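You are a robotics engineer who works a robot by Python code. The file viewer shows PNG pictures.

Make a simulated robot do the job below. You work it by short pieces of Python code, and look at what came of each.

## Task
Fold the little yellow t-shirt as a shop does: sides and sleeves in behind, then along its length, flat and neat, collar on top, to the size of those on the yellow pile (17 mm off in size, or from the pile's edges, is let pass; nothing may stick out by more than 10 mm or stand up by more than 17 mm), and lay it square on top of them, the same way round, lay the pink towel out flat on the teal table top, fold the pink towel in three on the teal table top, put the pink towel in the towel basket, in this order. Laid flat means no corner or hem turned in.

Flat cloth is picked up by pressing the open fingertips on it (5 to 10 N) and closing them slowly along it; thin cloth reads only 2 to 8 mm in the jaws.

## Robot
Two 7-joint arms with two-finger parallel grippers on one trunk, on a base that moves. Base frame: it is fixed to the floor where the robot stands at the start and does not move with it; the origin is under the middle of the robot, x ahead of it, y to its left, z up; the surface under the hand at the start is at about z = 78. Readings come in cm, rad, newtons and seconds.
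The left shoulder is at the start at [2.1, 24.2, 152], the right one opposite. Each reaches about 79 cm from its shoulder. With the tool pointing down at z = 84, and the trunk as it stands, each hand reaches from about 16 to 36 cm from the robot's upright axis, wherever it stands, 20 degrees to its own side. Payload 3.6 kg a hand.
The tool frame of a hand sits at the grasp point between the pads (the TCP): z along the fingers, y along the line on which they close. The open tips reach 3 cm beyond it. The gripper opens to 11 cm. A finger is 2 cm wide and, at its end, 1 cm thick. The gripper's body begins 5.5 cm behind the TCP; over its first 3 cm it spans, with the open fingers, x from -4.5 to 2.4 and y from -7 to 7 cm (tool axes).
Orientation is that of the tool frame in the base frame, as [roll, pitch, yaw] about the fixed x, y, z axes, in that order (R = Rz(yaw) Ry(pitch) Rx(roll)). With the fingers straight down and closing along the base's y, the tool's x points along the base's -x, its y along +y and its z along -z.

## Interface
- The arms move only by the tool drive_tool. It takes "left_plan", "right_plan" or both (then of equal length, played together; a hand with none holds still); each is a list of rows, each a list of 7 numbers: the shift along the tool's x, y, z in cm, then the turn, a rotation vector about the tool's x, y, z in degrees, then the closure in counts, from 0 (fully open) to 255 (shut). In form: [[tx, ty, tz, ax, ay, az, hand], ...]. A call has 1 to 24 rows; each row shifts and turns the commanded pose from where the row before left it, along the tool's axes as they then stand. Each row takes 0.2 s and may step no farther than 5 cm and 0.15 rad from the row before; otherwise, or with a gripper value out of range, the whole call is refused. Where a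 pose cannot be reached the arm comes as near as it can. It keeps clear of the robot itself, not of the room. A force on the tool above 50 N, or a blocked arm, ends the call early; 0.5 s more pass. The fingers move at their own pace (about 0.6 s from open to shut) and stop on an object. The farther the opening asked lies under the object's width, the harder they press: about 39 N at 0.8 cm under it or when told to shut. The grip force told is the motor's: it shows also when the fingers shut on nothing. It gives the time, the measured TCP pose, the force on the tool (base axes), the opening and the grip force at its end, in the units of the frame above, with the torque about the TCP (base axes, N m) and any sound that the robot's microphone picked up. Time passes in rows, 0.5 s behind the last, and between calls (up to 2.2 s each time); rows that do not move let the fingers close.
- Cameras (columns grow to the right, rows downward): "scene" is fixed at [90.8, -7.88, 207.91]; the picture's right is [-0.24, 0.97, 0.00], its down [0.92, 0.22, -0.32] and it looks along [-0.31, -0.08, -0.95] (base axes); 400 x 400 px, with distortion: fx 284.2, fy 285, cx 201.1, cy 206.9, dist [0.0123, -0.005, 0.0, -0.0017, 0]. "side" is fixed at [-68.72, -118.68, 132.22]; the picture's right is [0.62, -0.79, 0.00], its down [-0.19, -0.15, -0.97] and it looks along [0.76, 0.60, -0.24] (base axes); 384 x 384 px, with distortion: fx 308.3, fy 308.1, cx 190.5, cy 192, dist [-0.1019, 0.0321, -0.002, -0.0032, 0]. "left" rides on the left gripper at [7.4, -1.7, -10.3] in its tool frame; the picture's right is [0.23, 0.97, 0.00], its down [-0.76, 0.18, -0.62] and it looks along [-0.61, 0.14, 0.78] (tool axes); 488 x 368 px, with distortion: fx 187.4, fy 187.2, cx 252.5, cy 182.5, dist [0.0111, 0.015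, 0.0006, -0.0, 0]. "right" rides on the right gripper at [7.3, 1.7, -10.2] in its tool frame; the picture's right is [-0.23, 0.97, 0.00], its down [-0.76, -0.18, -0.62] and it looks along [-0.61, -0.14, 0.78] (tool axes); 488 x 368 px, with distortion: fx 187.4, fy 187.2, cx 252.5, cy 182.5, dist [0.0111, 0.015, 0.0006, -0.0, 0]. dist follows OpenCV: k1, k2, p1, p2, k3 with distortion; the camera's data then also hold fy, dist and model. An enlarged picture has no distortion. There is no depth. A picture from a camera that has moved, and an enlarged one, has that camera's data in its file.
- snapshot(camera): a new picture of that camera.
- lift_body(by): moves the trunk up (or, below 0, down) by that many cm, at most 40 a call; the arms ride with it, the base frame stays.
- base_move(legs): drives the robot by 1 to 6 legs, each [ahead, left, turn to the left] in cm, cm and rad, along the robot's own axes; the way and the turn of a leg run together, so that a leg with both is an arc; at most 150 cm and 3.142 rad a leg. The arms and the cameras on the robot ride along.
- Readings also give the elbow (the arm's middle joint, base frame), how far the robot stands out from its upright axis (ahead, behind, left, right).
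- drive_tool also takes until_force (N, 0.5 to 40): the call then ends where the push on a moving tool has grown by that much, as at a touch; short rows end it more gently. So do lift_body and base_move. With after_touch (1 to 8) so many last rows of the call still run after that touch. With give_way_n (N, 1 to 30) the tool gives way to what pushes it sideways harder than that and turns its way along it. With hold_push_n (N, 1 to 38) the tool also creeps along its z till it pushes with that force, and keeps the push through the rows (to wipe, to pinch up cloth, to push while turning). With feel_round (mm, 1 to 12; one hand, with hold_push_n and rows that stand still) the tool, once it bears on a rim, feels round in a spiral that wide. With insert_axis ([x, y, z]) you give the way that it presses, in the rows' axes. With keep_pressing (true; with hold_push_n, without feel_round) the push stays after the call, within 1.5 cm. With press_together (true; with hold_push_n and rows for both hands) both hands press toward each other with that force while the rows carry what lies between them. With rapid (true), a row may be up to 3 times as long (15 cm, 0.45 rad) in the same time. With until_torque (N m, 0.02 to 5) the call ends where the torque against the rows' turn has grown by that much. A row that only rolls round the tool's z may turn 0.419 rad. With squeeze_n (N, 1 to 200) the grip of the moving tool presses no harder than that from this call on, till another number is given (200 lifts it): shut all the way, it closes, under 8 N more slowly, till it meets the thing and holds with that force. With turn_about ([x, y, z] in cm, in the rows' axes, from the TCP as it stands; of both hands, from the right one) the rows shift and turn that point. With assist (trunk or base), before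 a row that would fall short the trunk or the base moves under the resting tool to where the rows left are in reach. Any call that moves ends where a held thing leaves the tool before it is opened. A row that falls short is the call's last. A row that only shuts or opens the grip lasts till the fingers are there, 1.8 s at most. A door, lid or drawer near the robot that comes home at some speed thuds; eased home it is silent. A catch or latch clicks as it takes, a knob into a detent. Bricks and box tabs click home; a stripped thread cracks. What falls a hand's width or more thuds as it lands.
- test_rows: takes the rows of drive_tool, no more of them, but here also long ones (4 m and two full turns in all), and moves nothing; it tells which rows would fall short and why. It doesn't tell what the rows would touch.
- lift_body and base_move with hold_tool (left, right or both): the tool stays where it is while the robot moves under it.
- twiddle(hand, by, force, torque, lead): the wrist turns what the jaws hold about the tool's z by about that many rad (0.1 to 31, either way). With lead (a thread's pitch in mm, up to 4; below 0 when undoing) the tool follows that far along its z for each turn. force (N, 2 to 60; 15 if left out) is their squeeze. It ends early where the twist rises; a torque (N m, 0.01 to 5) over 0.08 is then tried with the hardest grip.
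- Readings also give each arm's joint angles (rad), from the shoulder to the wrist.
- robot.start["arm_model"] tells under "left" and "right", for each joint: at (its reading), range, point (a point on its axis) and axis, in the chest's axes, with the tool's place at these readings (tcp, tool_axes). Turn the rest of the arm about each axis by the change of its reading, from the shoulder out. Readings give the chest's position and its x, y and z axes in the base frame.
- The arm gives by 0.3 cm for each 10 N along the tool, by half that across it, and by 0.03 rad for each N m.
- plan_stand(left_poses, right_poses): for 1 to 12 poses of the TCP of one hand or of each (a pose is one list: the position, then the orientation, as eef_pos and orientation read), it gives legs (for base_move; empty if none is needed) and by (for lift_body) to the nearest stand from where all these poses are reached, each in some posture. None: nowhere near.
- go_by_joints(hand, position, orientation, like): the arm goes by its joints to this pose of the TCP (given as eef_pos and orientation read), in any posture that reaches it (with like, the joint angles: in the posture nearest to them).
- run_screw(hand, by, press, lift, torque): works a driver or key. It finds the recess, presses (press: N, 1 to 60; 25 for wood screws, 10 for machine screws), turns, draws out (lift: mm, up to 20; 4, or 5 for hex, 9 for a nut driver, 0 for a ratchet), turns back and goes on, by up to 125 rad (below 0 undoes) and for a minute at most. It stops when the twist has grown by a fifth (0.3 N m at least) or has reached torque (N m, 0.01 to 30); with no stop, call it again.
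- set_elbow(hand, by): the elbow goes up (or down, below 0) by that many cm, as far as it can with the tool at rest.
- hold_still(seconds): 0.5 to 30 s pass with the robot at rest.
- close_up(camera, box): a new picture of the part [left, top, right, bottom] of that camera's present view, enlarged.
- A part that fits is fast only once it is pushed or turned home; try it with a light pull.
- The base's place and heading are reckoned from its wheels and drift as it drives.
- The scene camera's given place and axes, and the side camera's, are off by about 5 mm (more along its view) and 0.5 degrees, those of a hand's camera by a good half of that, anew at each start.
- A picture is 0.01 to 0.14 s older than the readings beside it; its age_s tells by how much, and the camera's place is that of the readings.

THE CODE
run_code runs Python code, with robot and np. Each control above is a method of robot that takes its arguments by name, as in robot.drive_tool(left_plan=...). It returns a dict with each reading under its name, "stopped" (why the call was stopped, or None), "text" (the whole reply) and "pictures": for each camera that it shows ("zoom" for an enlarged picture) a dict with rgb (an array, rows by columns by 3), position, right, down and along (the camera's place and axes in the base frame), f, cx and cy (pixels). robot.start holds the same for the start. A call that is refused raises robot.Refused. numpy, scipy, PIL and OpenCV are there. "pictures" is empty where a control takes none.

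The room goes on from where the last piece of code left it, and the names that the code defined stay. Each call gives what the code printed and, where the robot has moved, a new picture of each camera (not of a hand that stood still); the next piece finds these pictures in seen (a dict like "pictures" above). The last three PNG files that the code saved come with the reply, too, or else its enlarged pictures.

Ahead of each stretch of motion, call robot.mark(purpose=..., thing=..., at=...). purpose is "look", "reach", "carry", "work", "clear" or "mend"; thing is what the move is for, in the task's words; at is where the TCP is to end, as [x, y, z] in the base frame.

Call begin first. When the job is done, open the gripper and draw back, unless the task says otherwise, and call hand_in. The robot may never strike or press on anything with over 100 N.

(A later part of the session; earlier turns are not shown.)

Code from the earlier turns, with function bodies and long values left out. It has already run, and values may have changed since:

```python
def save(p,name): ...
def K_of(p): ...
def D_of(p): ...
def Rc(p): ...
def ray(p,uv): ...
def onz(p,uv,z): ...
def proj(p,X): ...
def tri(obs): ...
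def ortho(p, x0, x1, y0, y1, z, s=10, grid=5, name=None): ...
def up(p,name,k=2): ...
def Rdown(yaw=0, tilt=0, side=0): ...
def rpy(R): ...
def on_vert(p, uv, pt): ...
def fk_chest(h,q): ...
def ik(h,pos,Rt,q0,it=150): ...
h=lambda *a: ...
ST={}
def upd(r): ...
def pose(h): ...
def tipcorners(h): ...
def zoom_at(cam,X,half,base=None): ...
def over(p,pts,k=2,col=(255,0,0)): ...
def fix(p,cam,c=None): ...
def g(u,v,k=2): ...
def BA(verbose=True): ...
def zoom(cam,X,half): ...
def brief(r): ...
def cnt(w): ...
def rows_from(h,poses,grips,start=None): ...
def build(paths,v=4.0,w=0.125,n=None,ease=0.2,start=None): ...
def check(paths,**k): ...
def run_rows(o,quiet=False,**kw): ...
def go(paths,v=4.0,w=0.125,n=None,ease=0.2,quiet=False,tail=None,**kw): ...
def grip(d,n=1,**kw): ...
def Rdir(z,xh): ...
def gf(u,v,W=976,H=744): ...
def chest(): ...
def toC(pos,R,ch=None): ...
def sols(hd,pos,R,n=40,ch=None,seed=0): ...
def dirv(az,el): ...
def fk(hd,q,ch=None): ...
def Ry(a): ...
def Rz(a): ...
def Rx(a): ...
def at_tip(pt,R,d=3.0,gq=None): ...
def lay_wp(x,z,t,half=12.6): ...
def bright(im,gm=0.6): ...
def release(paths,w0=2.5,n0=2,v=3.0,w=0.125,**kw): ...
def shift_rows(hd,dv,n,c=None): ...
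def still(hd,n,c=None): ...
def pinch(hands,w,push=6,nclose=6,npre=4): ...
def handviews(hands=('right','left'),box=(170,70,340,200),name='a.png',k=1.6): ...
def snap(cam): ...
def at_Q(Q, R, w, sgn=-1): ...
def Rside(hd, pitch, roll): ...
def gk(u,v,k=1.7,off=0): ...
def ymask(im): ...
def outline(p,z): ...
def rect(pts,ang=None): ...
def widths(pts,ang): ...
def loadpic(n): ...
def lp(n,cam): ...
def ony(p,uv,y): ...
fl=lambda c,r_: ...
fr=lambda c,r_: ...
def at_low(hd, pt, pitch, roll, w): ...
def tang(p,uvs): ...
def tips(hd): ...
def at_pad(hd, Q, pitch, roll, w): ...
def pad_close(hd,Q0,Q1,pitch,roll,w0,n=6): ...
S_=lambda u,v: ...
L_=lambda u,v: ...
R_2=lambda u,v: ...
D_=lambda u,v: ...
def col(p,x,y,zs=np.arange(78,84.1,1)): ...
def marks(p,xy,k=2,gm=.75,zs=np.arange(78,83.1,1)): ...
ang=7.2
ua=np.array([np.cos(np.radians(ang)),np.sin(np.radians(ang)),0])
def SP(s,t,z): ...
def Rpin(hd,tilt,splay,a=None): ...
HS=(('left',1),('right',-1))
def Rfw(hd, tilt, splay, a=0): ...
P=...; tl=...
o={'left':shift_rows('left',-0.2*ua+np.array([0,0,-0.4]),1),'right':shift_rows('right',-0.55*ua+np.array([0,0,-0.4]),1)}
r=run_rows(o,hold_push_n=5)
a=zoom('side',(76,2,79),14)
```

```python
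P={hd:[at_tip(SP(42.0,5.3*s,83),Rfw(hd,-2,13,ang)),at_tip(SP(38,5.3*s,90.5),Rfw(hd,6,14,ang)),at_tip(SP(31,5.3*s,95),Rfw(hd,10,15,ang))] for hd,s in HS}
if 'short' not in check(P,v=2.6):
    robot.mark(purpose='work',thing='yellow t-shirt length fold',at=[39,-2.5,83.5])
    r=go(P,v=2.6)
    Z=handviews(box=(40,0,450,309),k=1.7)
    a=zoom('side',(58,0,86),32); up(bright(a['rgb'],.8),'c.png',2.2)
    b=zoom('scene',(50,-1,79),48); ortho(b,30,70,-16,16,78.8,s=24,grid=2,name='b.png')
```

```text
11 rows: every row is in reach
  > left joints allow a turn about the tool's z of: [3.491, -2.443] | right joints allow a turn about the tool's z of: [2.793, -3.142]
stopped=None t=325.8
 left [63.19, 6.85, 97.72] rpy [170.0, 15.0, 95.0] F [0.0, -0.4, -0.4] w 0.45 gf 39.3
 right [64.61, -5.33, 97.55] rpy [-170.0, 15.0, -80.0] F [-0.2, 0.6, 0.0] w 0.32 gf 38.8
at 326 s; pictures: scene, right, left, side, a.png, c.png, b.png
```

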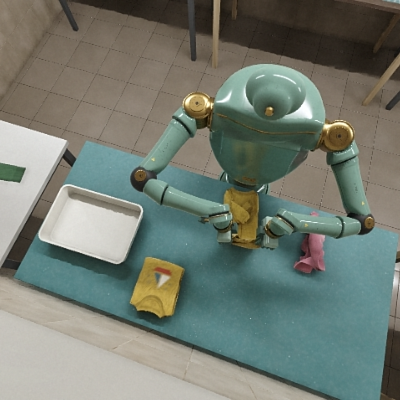

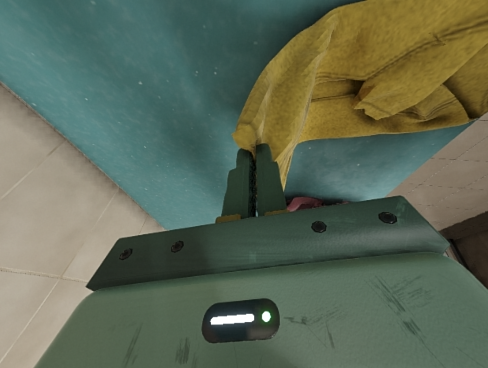

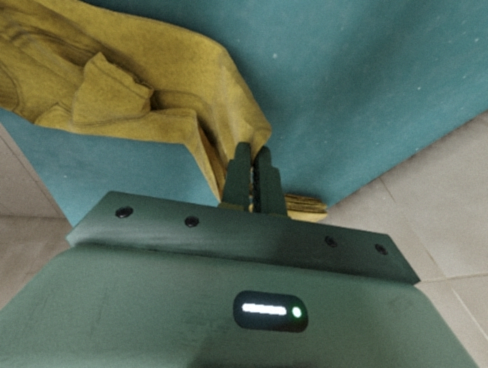

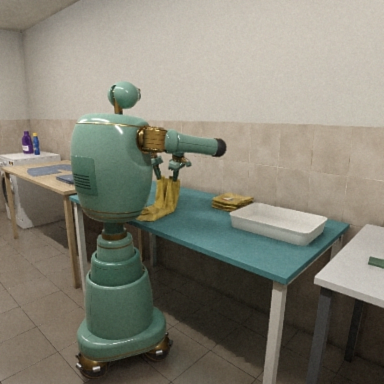

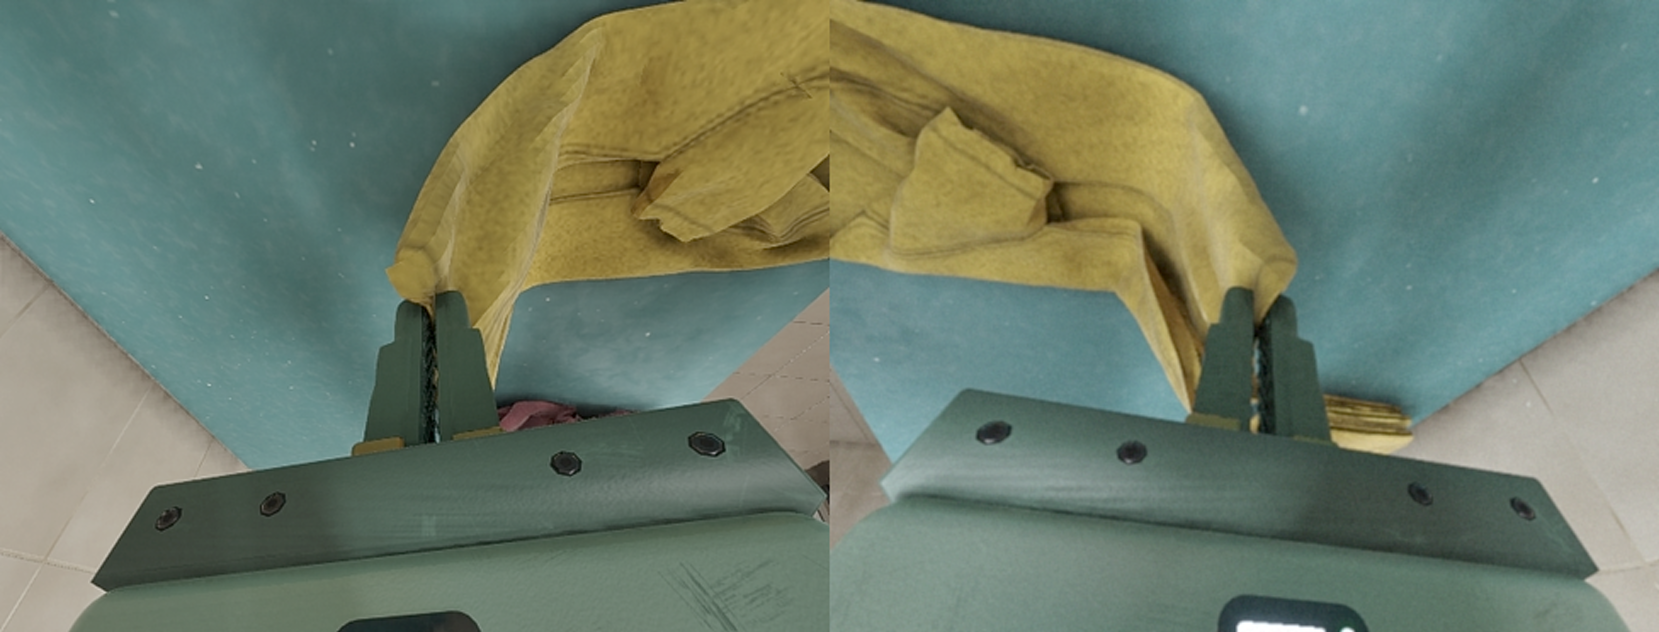

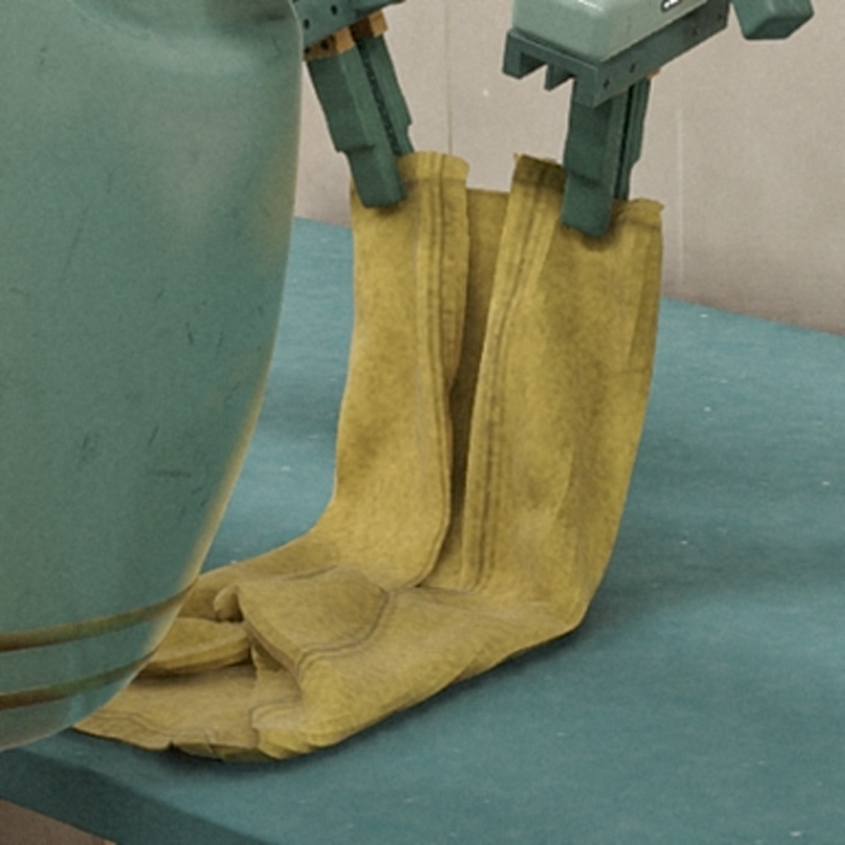

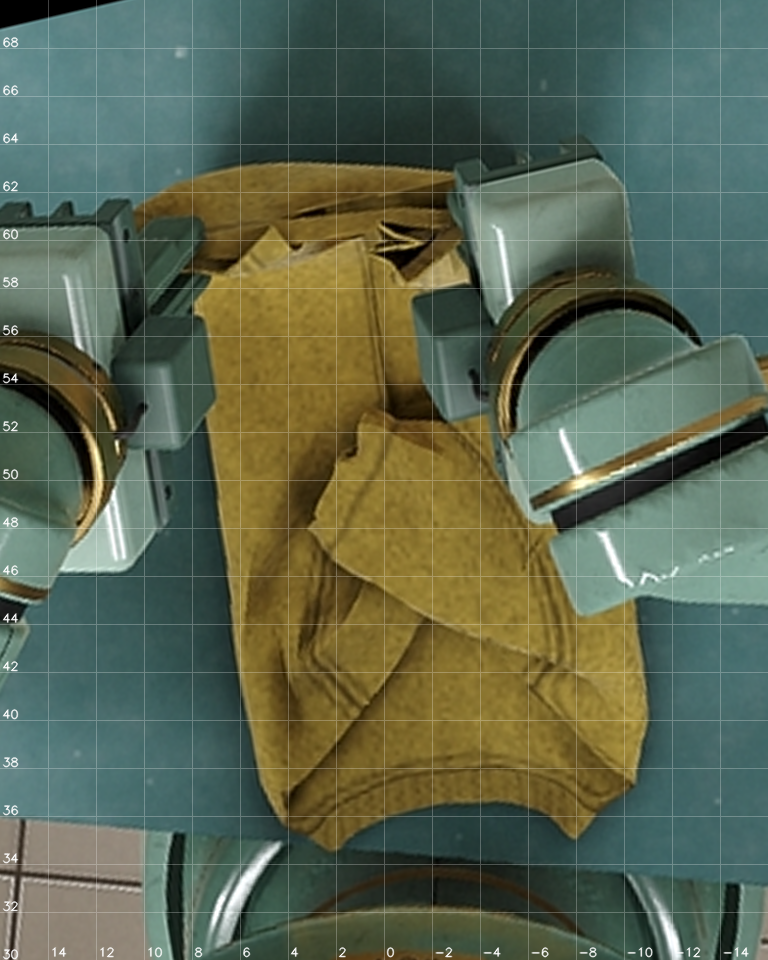

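```python
r=robot.base_move(legs=[[-12,-1.5,0]]); brief(r); print(ST['robot x, y, heading'])
P={hd:[at_tip(SP(12.7,5.3*s,92),Rfw(hd,10,17,ang)),at_tip(SP(8.2,5.3*s,86.8),Rfw(hd,12,18,ang)),at_tip(SP(6.2,5.3*s,82.3),Rfw(hd,14,18,ang))] for hd,s in HS}
t=check(P,v=2.2)
if 'short' in t:
    P={hd:[at_tip(SP(12.7,5.3*s,92),Rfw(hd,6,18,ang)),at_tip(SP(8.2,5.3*s,86.8),Rfw(hd,4,20,ang)),at_tip(SP(6.2,5.3*s,82.3),Rfw(hd,4,20,ang))] for hd,s in HS}
    t=check(P,v=2.2)
if 'short' not in t:
    r=go(P,v=2.2)
    Z=handviews(box=(40,0,450,309),k=1.7)
    a=zoom('side',(47,0,81),26); up(bright(a['rgb'],.8),'c.png',2.2)
    b=zoom('scene',(47,-1,79),40); ortho(b,30,64,-16,16,80,s=26,grid=2,name='b.png')
```

```text
stopped=None t=327.5
 left [50.53, 5.24, 97.74] rpy [170.0, 15.0, 95.0] F [-0.5, -0.3, 0.4] w 0.45 gf 38.4
 right [51.96, -6.89, 97.68] rpy [-169.0, 15.0, -80.0] F [-0.4, 0.4, -0.1] w 0.32 gf 39.1
[8.93, -3.17, -0.006]
11 rows: every row is in reach
  > left joints allow a turn about the tool's z of: [4.538, -3.316] | right joints allow a turn about the tool's z of: [3.491, -4.189]
stopped=None t=330.2
 left [38.46, 3.84, 85.03] rpy [165.0, 17.0, 93.0] F [0.4, -0.3, 0.1] w 0.45 gf 38.7
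 right [39.96, -8.51, 85.04] rpy [-165.0, 17.0, -78.0] F [-0.1, 0.5, 0.2] w 0.34 gf 38.8
at 330 s; pictures: scene, right, left, side, a.png, c.png, b.png
```

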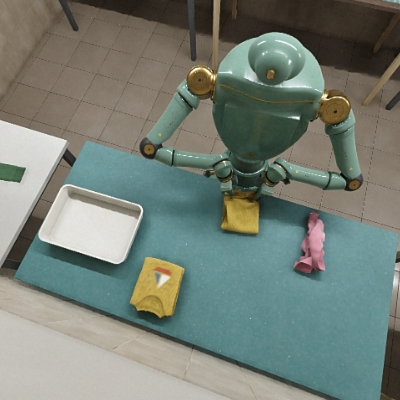

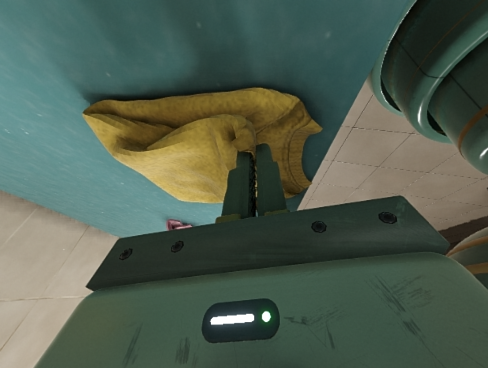

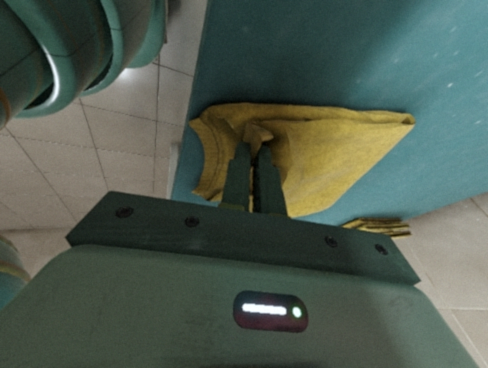

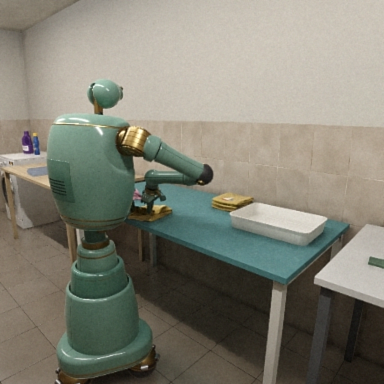

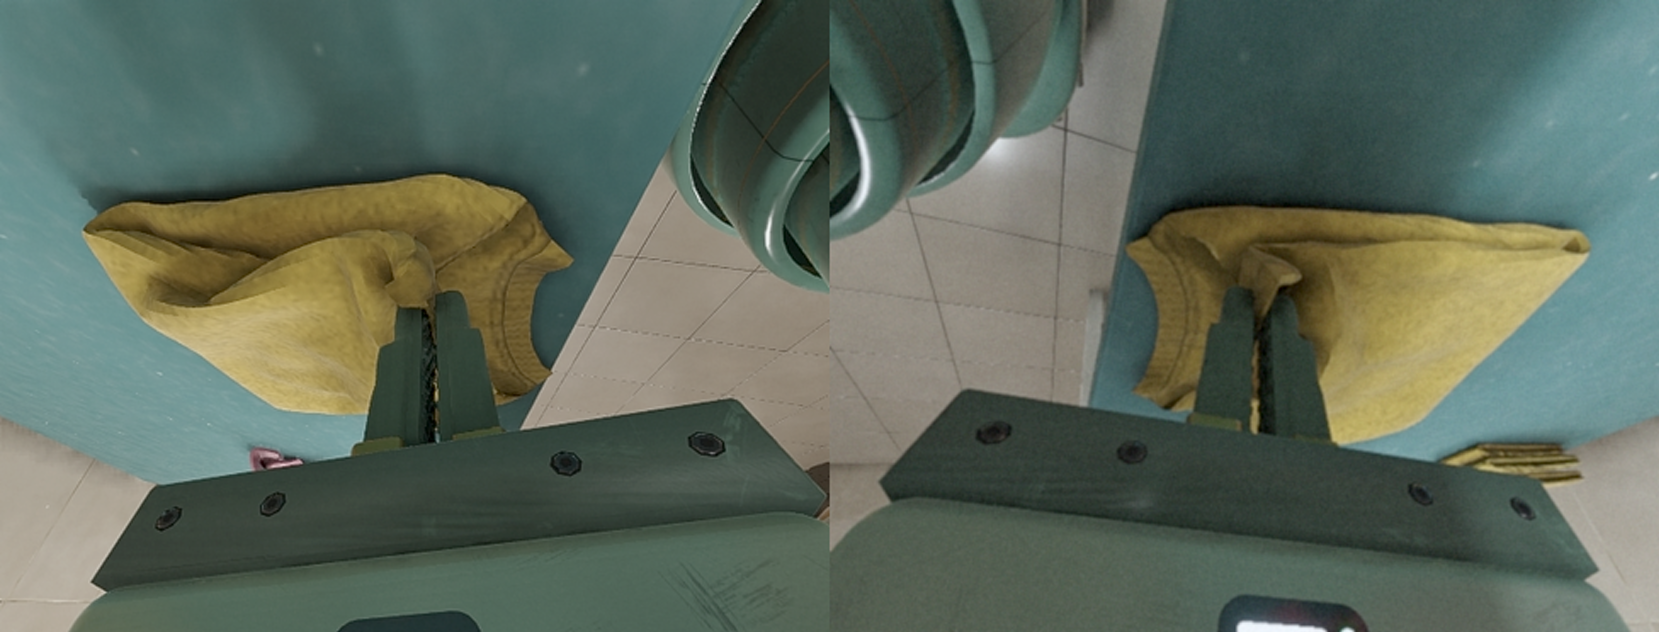

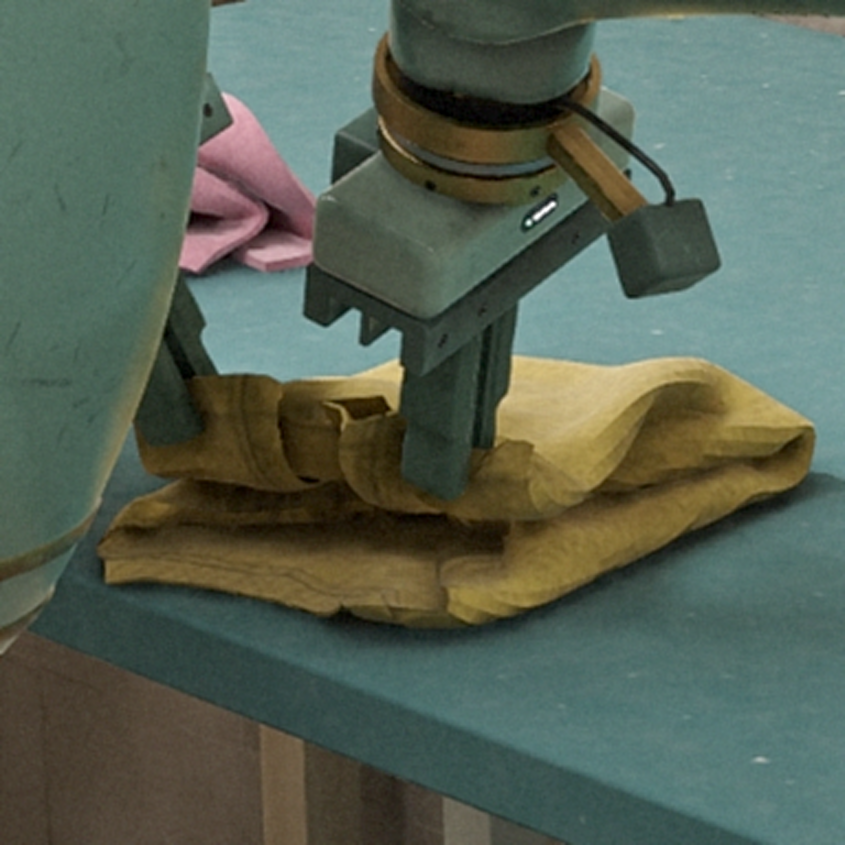

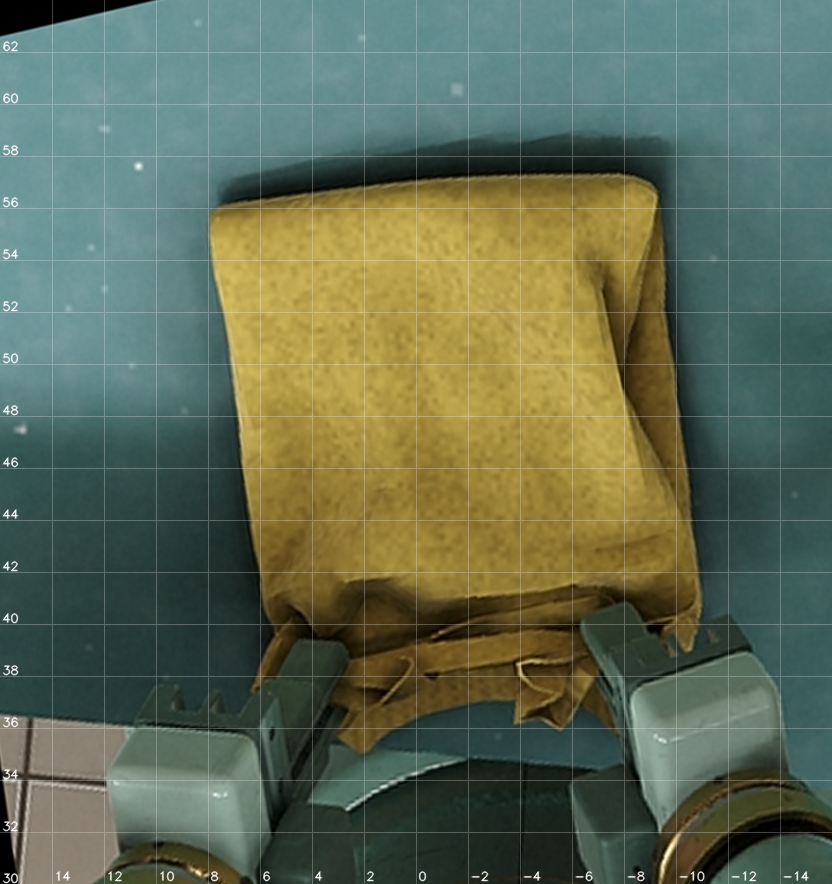

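```python
sE={'left':5.9,'right':5.1}
for tl in (22,16):
    P={hd:[at_tip(SP(sE[hd],5.3*s,80.7),Rfw(hd,tl,18,ang))] for hd,s in HS}
    o=build(P,v=0.8,w=0.08)
    st={}
    for hd,s in HS:
        R_=P[hd][0][1]
        ws=[1.0,1.8,1.8,1.8,1.8,1.8]
        ps=[at_tip(SP(sE[hd]-d,5.3*s,z_),R_)[:2] for d,z_ in ((0.2,80.7),(0.6,80.65),(1.5,80.5),(2.5,80.3),(3.5,80.3),(4.3,81.2))]
        o[hd]+=rows_from(hd,ps,[cnt(w) for w in ws],start=P[hd][0][:2]); st[hd]=ps[-1]
    P2={hd:[at_tip(SP(1.5,6.5*s,85),Rfw(hd,tl-6,18,ang)),at_tip(SP(10,12*s,88),Rfw(hd,4,20,ang))] for hd,s in HS}
    o2=build(P2,start=st,v=3,ease=0.12)
    for hd in o:
        for row in o2[hd]: row[6]=cnt(1.8)
        o[hd]+=o2[hd]
    t=robot.test_rows(left_plan=o['left'][:24],right_plan=o['right'][:24])['text']; print(tl,len(o['left']),t)
    if 'short' not in t:
        robot.mark(purpose='clear',thing='yellow t-shirt hem',at=[43,0,91])
        r=run_rows(o)
        Z=handviews(box=(40,0,450,309),k=1.7)
        a=zoom('side',(47,0,81),24); up(bright(a['rgb'],.8),'c.png',2.2)
        b=zoom('scene',(47,-1,79),36); ortho(b,30,64,-16,16,80,s=26,grid=2,name='b.png')
        break
```

```text
22 16 left hand would fall short: row 8, 9, 10 (row 8: the arm would meet the robot's body; short by 0.6 cm and 0.0 rad; another posture of the arm reaches the last pose; with assist the robot looks for a place from which the rows are in reach)
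16 16 left hand would fall short: row 13 (row 13: joint 4 at its end (1 is at the shoulder); short by 2.1 cm and 0.035 rad; another posture of the arm reaches the last pose; with assist the robot looks for a place from which the rows are in reach)
at 330 s; pictures: scene, side
```

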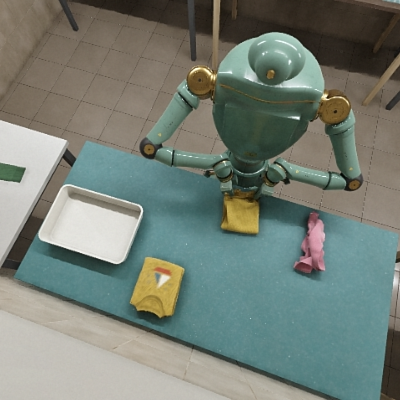

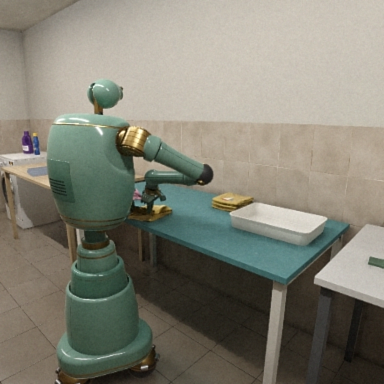

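```python
tl=16
P={hd:[at_tip(SP(sE[hd],5.3*s,80.7),Rfw(hd,tl,18,ang))] for hd,s in HS}
o=build(P,v=0.7,w=0.08); st={}
for hd,s in HS:
    R_=P[hd][0][1]
    ws=[1.0,1.8,1.8,1.8,1.8,1.8]
    ps=[at_tip(SP(sE[hd]-d,5.3*s,z_),R_)[:2] for d,z_ in ((0.2,80.7),(0.6,80.65),(1.5,80.5),(2.5,80.3),(3.4,80.3),(4.0,81.2))]
    o[hd]+=rows_from(hd,ps,[cnt(w) for w in ws],start=P[hd][0][:2]); st[hd]=ps[-1]
P2={hd:[at_tip(SP(2.5,6.2*s,84),Rfw(hd,6,18,ang)),at_tip(SP(12,12*s,87),Rfw(hd,0,20,ang))] for hd,s in HS}
o2=build(P2,start=st,v=3,ease=0.12)
for hd in o:
    for row in o2[hd]: row[6]=cnt(1.8)
    o[hd]+=o2[hd]
t=robot.test_rows(left_plan=o['left'][:24],right_plan=o['right'][:24])['text']; print(tl,len(o['left']),t)
if 'short' not in t:
    robot.mark(purpose='clear',thing='yellow t-shirt hem',at=[45,0,90])
    r=run_rows(o)
    Z=handviews(box=(40,0,450,309),k=1.7)
    a=zoom('side',(47,0,81),24); up(bright(a['rgb'],.8),'c.png',2.2)
    b=zoom('scene',(47,-1,79),36); ortho(b,30,64,-16,16,80,s=26,grid=2,name='b.png')
```

```text
16 17 every row is in reach
  > left joints allow a turn about the tool's z of: [3.142, -2.793] | right joints allow a turn about the tool's z of: [3.142, -2.967]
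stopped=None t=334.8
 left [43.91, 11.44, 89.87] rpy [-180.0, 20.0, 97.0] F [0.0, -0.3, 0.4] w 1.79 gf 0.0
 right [47.26, -14.55, 89.83] rpy [180.0, 20.0, -83.0] F [-0.4, 0.1, 0.0] w 1.82 gf 0.1
at 335 s; pictures: scene, right, left, side, a.png, c.png, b.png
```

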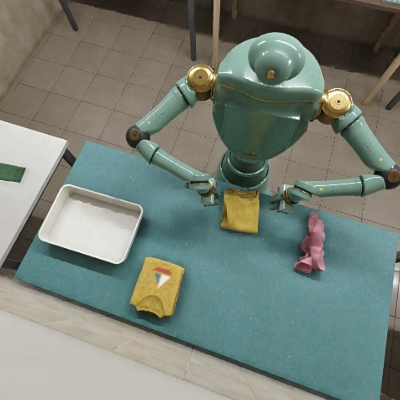

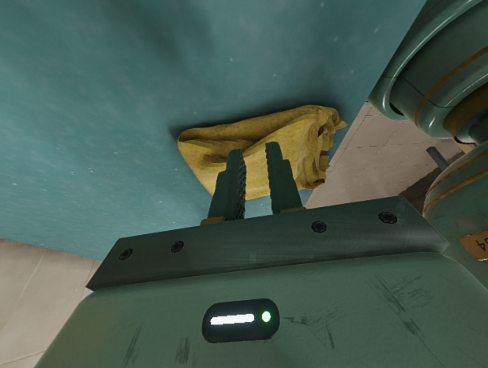

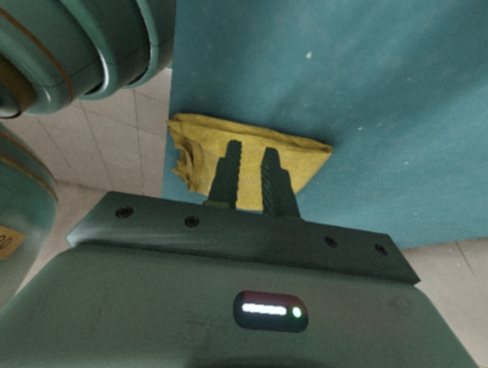

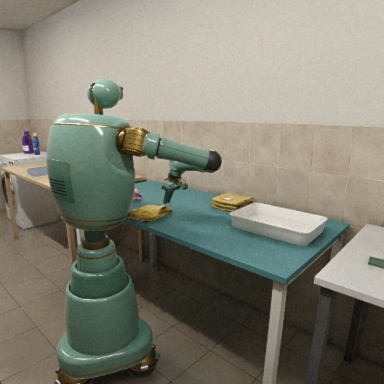

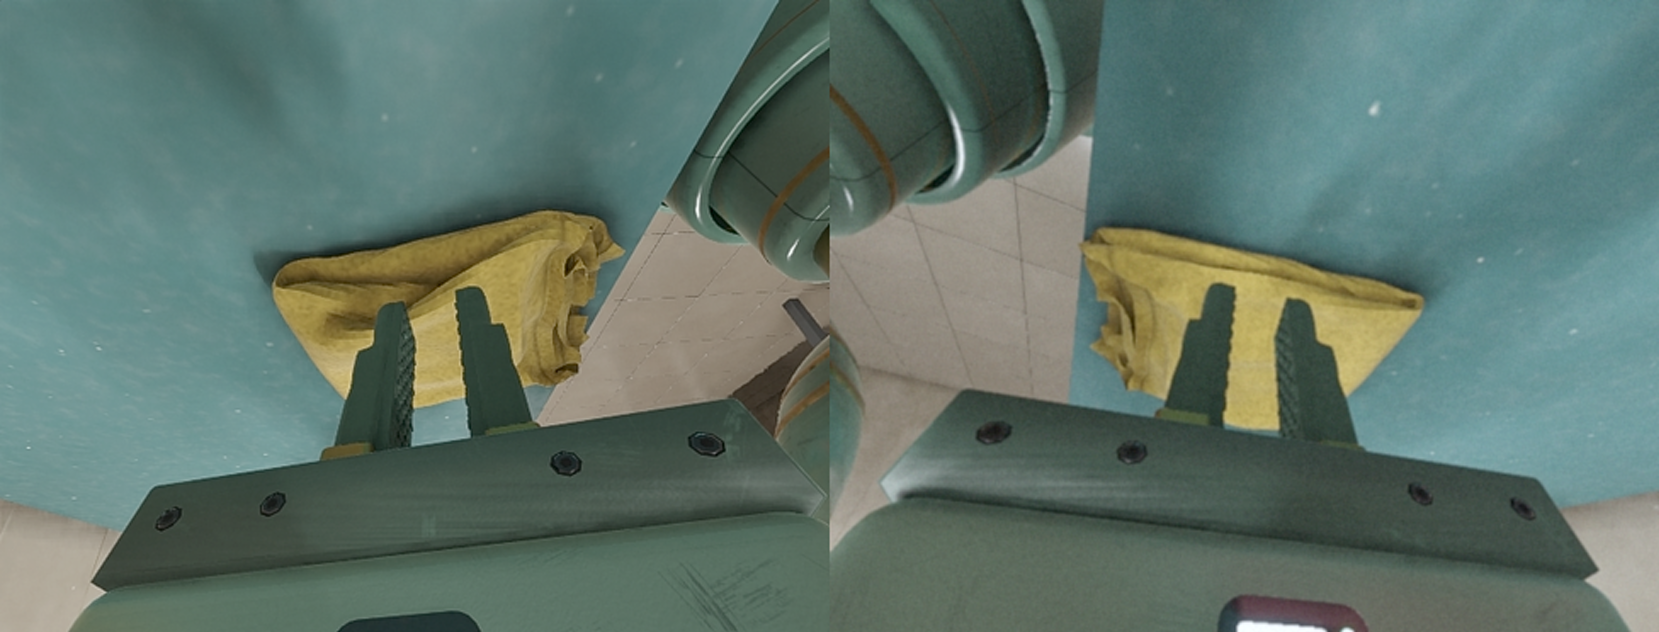

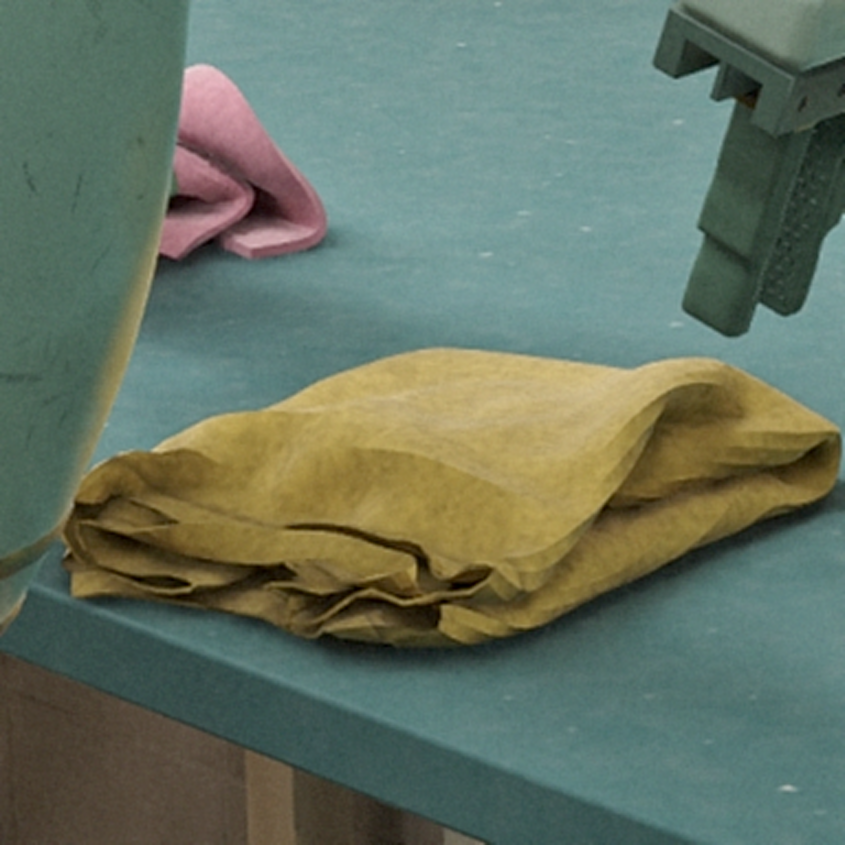

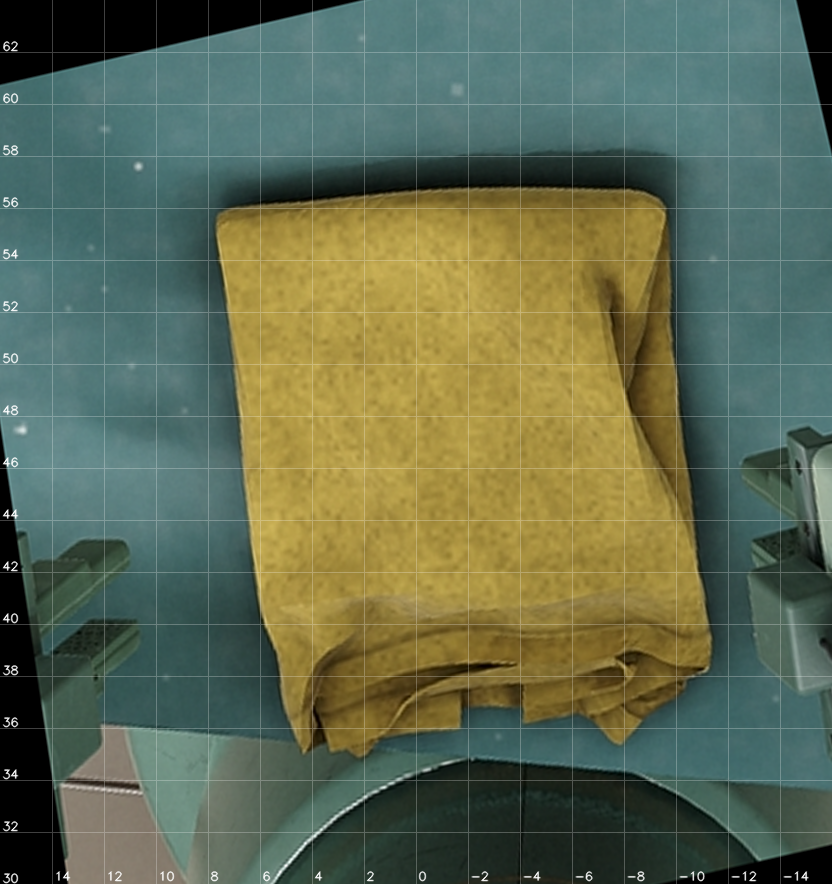

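```python
zR=fix(robot.close_up(camera='right',box=[165,85,355,228])['pictures']['zoom'],'right'); up(bright(zR['rgb'],.75),'a.png',2.4)
zL=fix(robot.close_up(camera='left',box=[155,85,345,228])['pictures']['zoom'],'left'); up(bright(zL['rgb'],.75),'c.png',2.4)
b=zoom('scene',(46,-1.5,80),28); up(bright(b['rgb'],.75),'b.png',2.6)
O=outline(b,80.0); rc=rect(O); print(rc,widths(O,rc[0]))
```

```text
(np.float64(6.0), array([22.07, 17.32]), array([45.93, -1.98])) [(1.5, np.float64(0.9), np.float64(-14.1), np.float64(14.9)), (4, np.float64(1.2), np.float64(-15.4), np.float64(16.5)), (7, np.float64(1.8), np.float64(-15.2), np.float64(17.0)), (10, np.float64(1.7), np.float64(-15.2), np.float64(17.0)), (13, np.float64(1.7), np.float64(-15.1), np.float64(16.9)), (16, np.float64(1.7), np.float64(-15.1), np.float64(16.8)), (18.5, np.float64(1.8), np.float64(-15.4), np.float64(17.1))]
at 335 s; pictures: a.png, c.png, b.png
```

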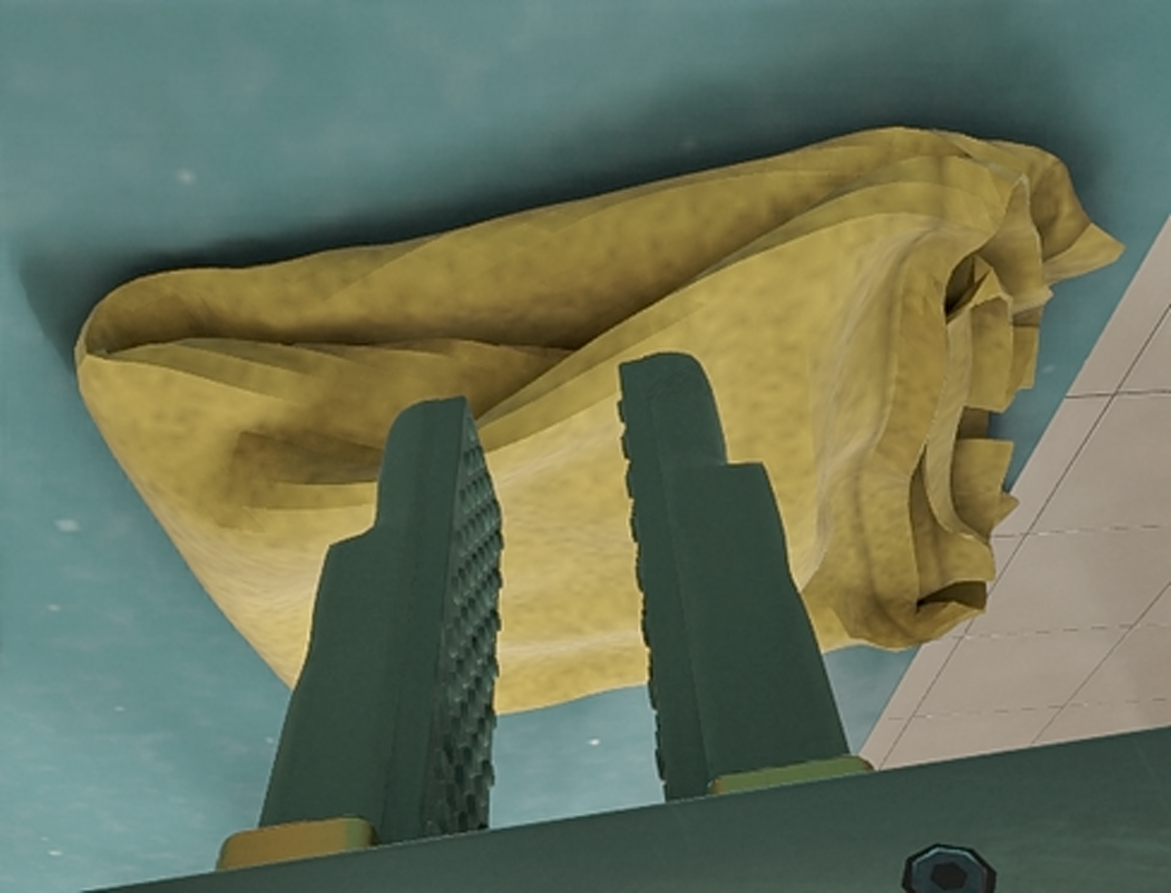

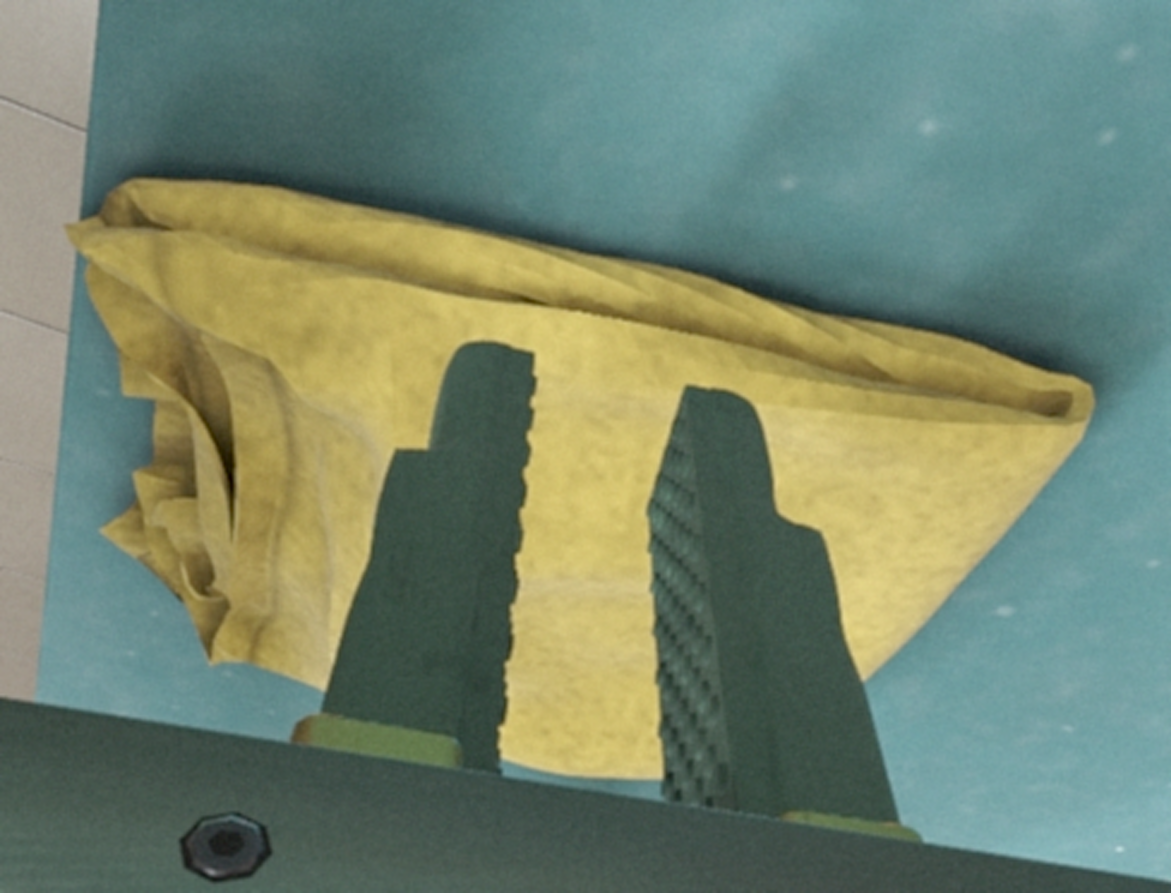

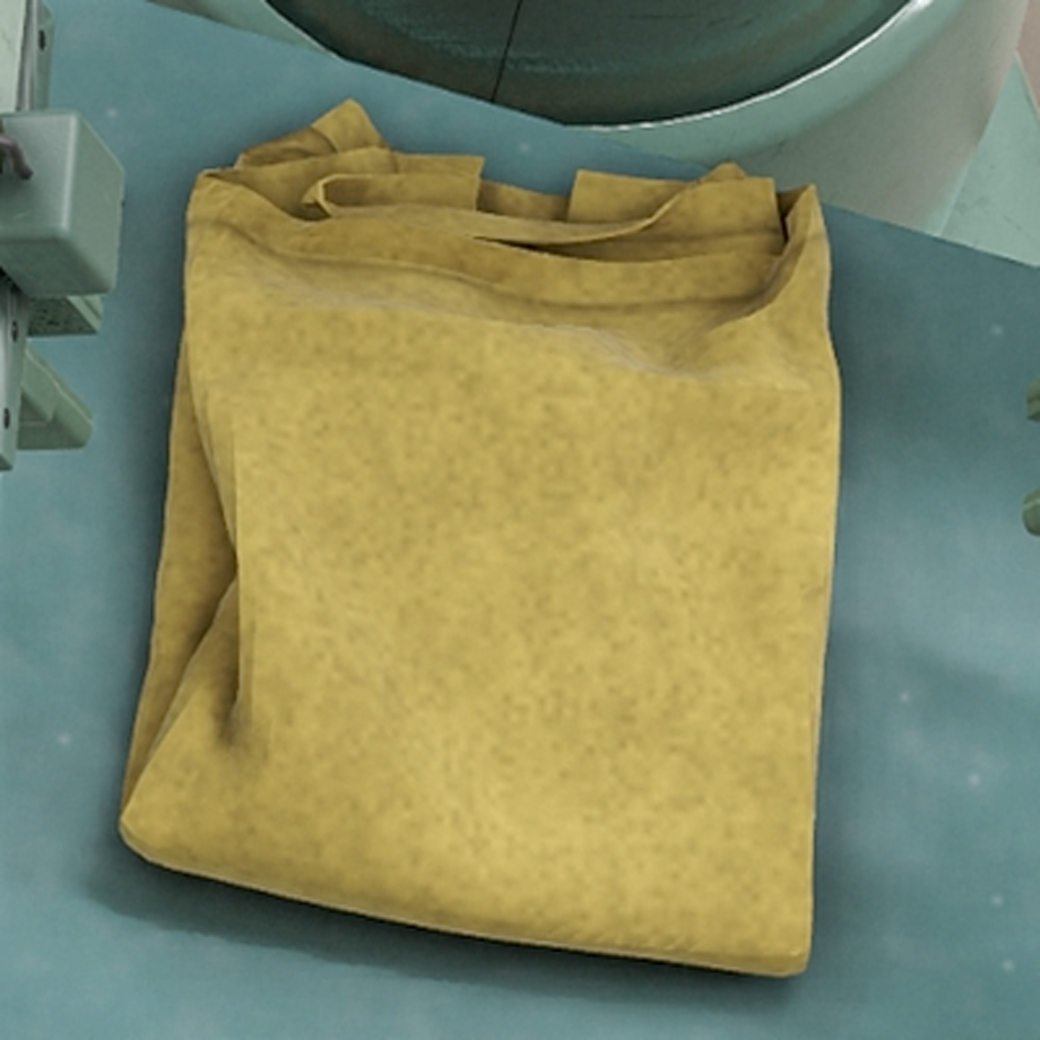

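```python
RLp=Rfw('left',0,27,6); RRp=Rfw('right',0,20,0)
P={'left':[at_tip((47.3,3,84.5),RLp,gq=cnt(2.6)),at_tip((48,0.8,79.9),RLp)],'right':[at_tip((50,-9,84.8),RRp,gq=cnt(2.6)),at_tip((50.3,-7.4,79.6),RRp)]}
if 'short' not in check(P,v=2.2):
    robot.mark(purpose='work',thing='yellow t-shirt',at=[49,-3,82])
    r=go(P,v=2.2,quiet=True)
    r=run_rows({k:still(k,4) for k in('left','right')},hold_push_n=7)
    P2={hd:[(pose(hd)[0]+np.array([0,0.8*s,4]),pose(hd)[1]),at_tip((55,-1+11*s,86.5),Rfw(hd,-8,20,4),gq=cnt(2.8))] for hd,s in HS}
    if 'short' not in check(P2,v=2.8):
        robot.mark(purpose='reach',thing='yellow t-shirt fold edge',at=[56,-1,82])
        r=go(P2,v=2.8)
    Z=handviews(box=(100,30,410,264),k=1.7)
    a=zoom('side',(47,0,81),24); up(bright(a['rgb'],.8),'c.png',2.2)
    b=zoom('scene',(47,-1,79),36); ortho(b,30,64,-16,16,79.5,s=26,grid=2,name='b.png')
```

```text
8 rows: every row is in reach
  > left joints allow a turn about the tool's z of: [3.84, -2.967] | right joints allow a turn about the tool's z of: [2.967, -2.967]
  > left joints allow a turn about the tool's z of: [3.84, -2.967] | right joints allow a turn about the tool's z of: [2.967, -2.967]
stopped=None t=338.1
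 left [47.86, 2.04, 82.42] rpy [-180.0, 27.0, 96.0] F [-0.3, 1.1, 4.2] w 2.5 gf 0.1
 right [50.29, -8.23, 82.05] rpy [-180.0, 20.0, -90.0] F [0.2, -0.6, 2.1] w 2.62 gf 0.0
7 rows: every row is in reach
  > left joints allow a turn about the tool's z of: [2.793, -3.84] | right joints allow a turn about the tool's z of: [3.84, -2.793]
stopped=None t=340.0
 left [55.36, 11.04, 89.18] rpy [-172.0, 20.0, 97.0] F [0.2, 0.1, 0.0] w 2.8 gf 0.1
 right [55.48, -12.96, 89.27] rpy [172.0, 20.0, -89.0] F [-0.3, 0.3, 0.0] w 2.62 gf 0.0
at 340 s; pictures: scene, right, left, side, a.png, c.png, b.png
```

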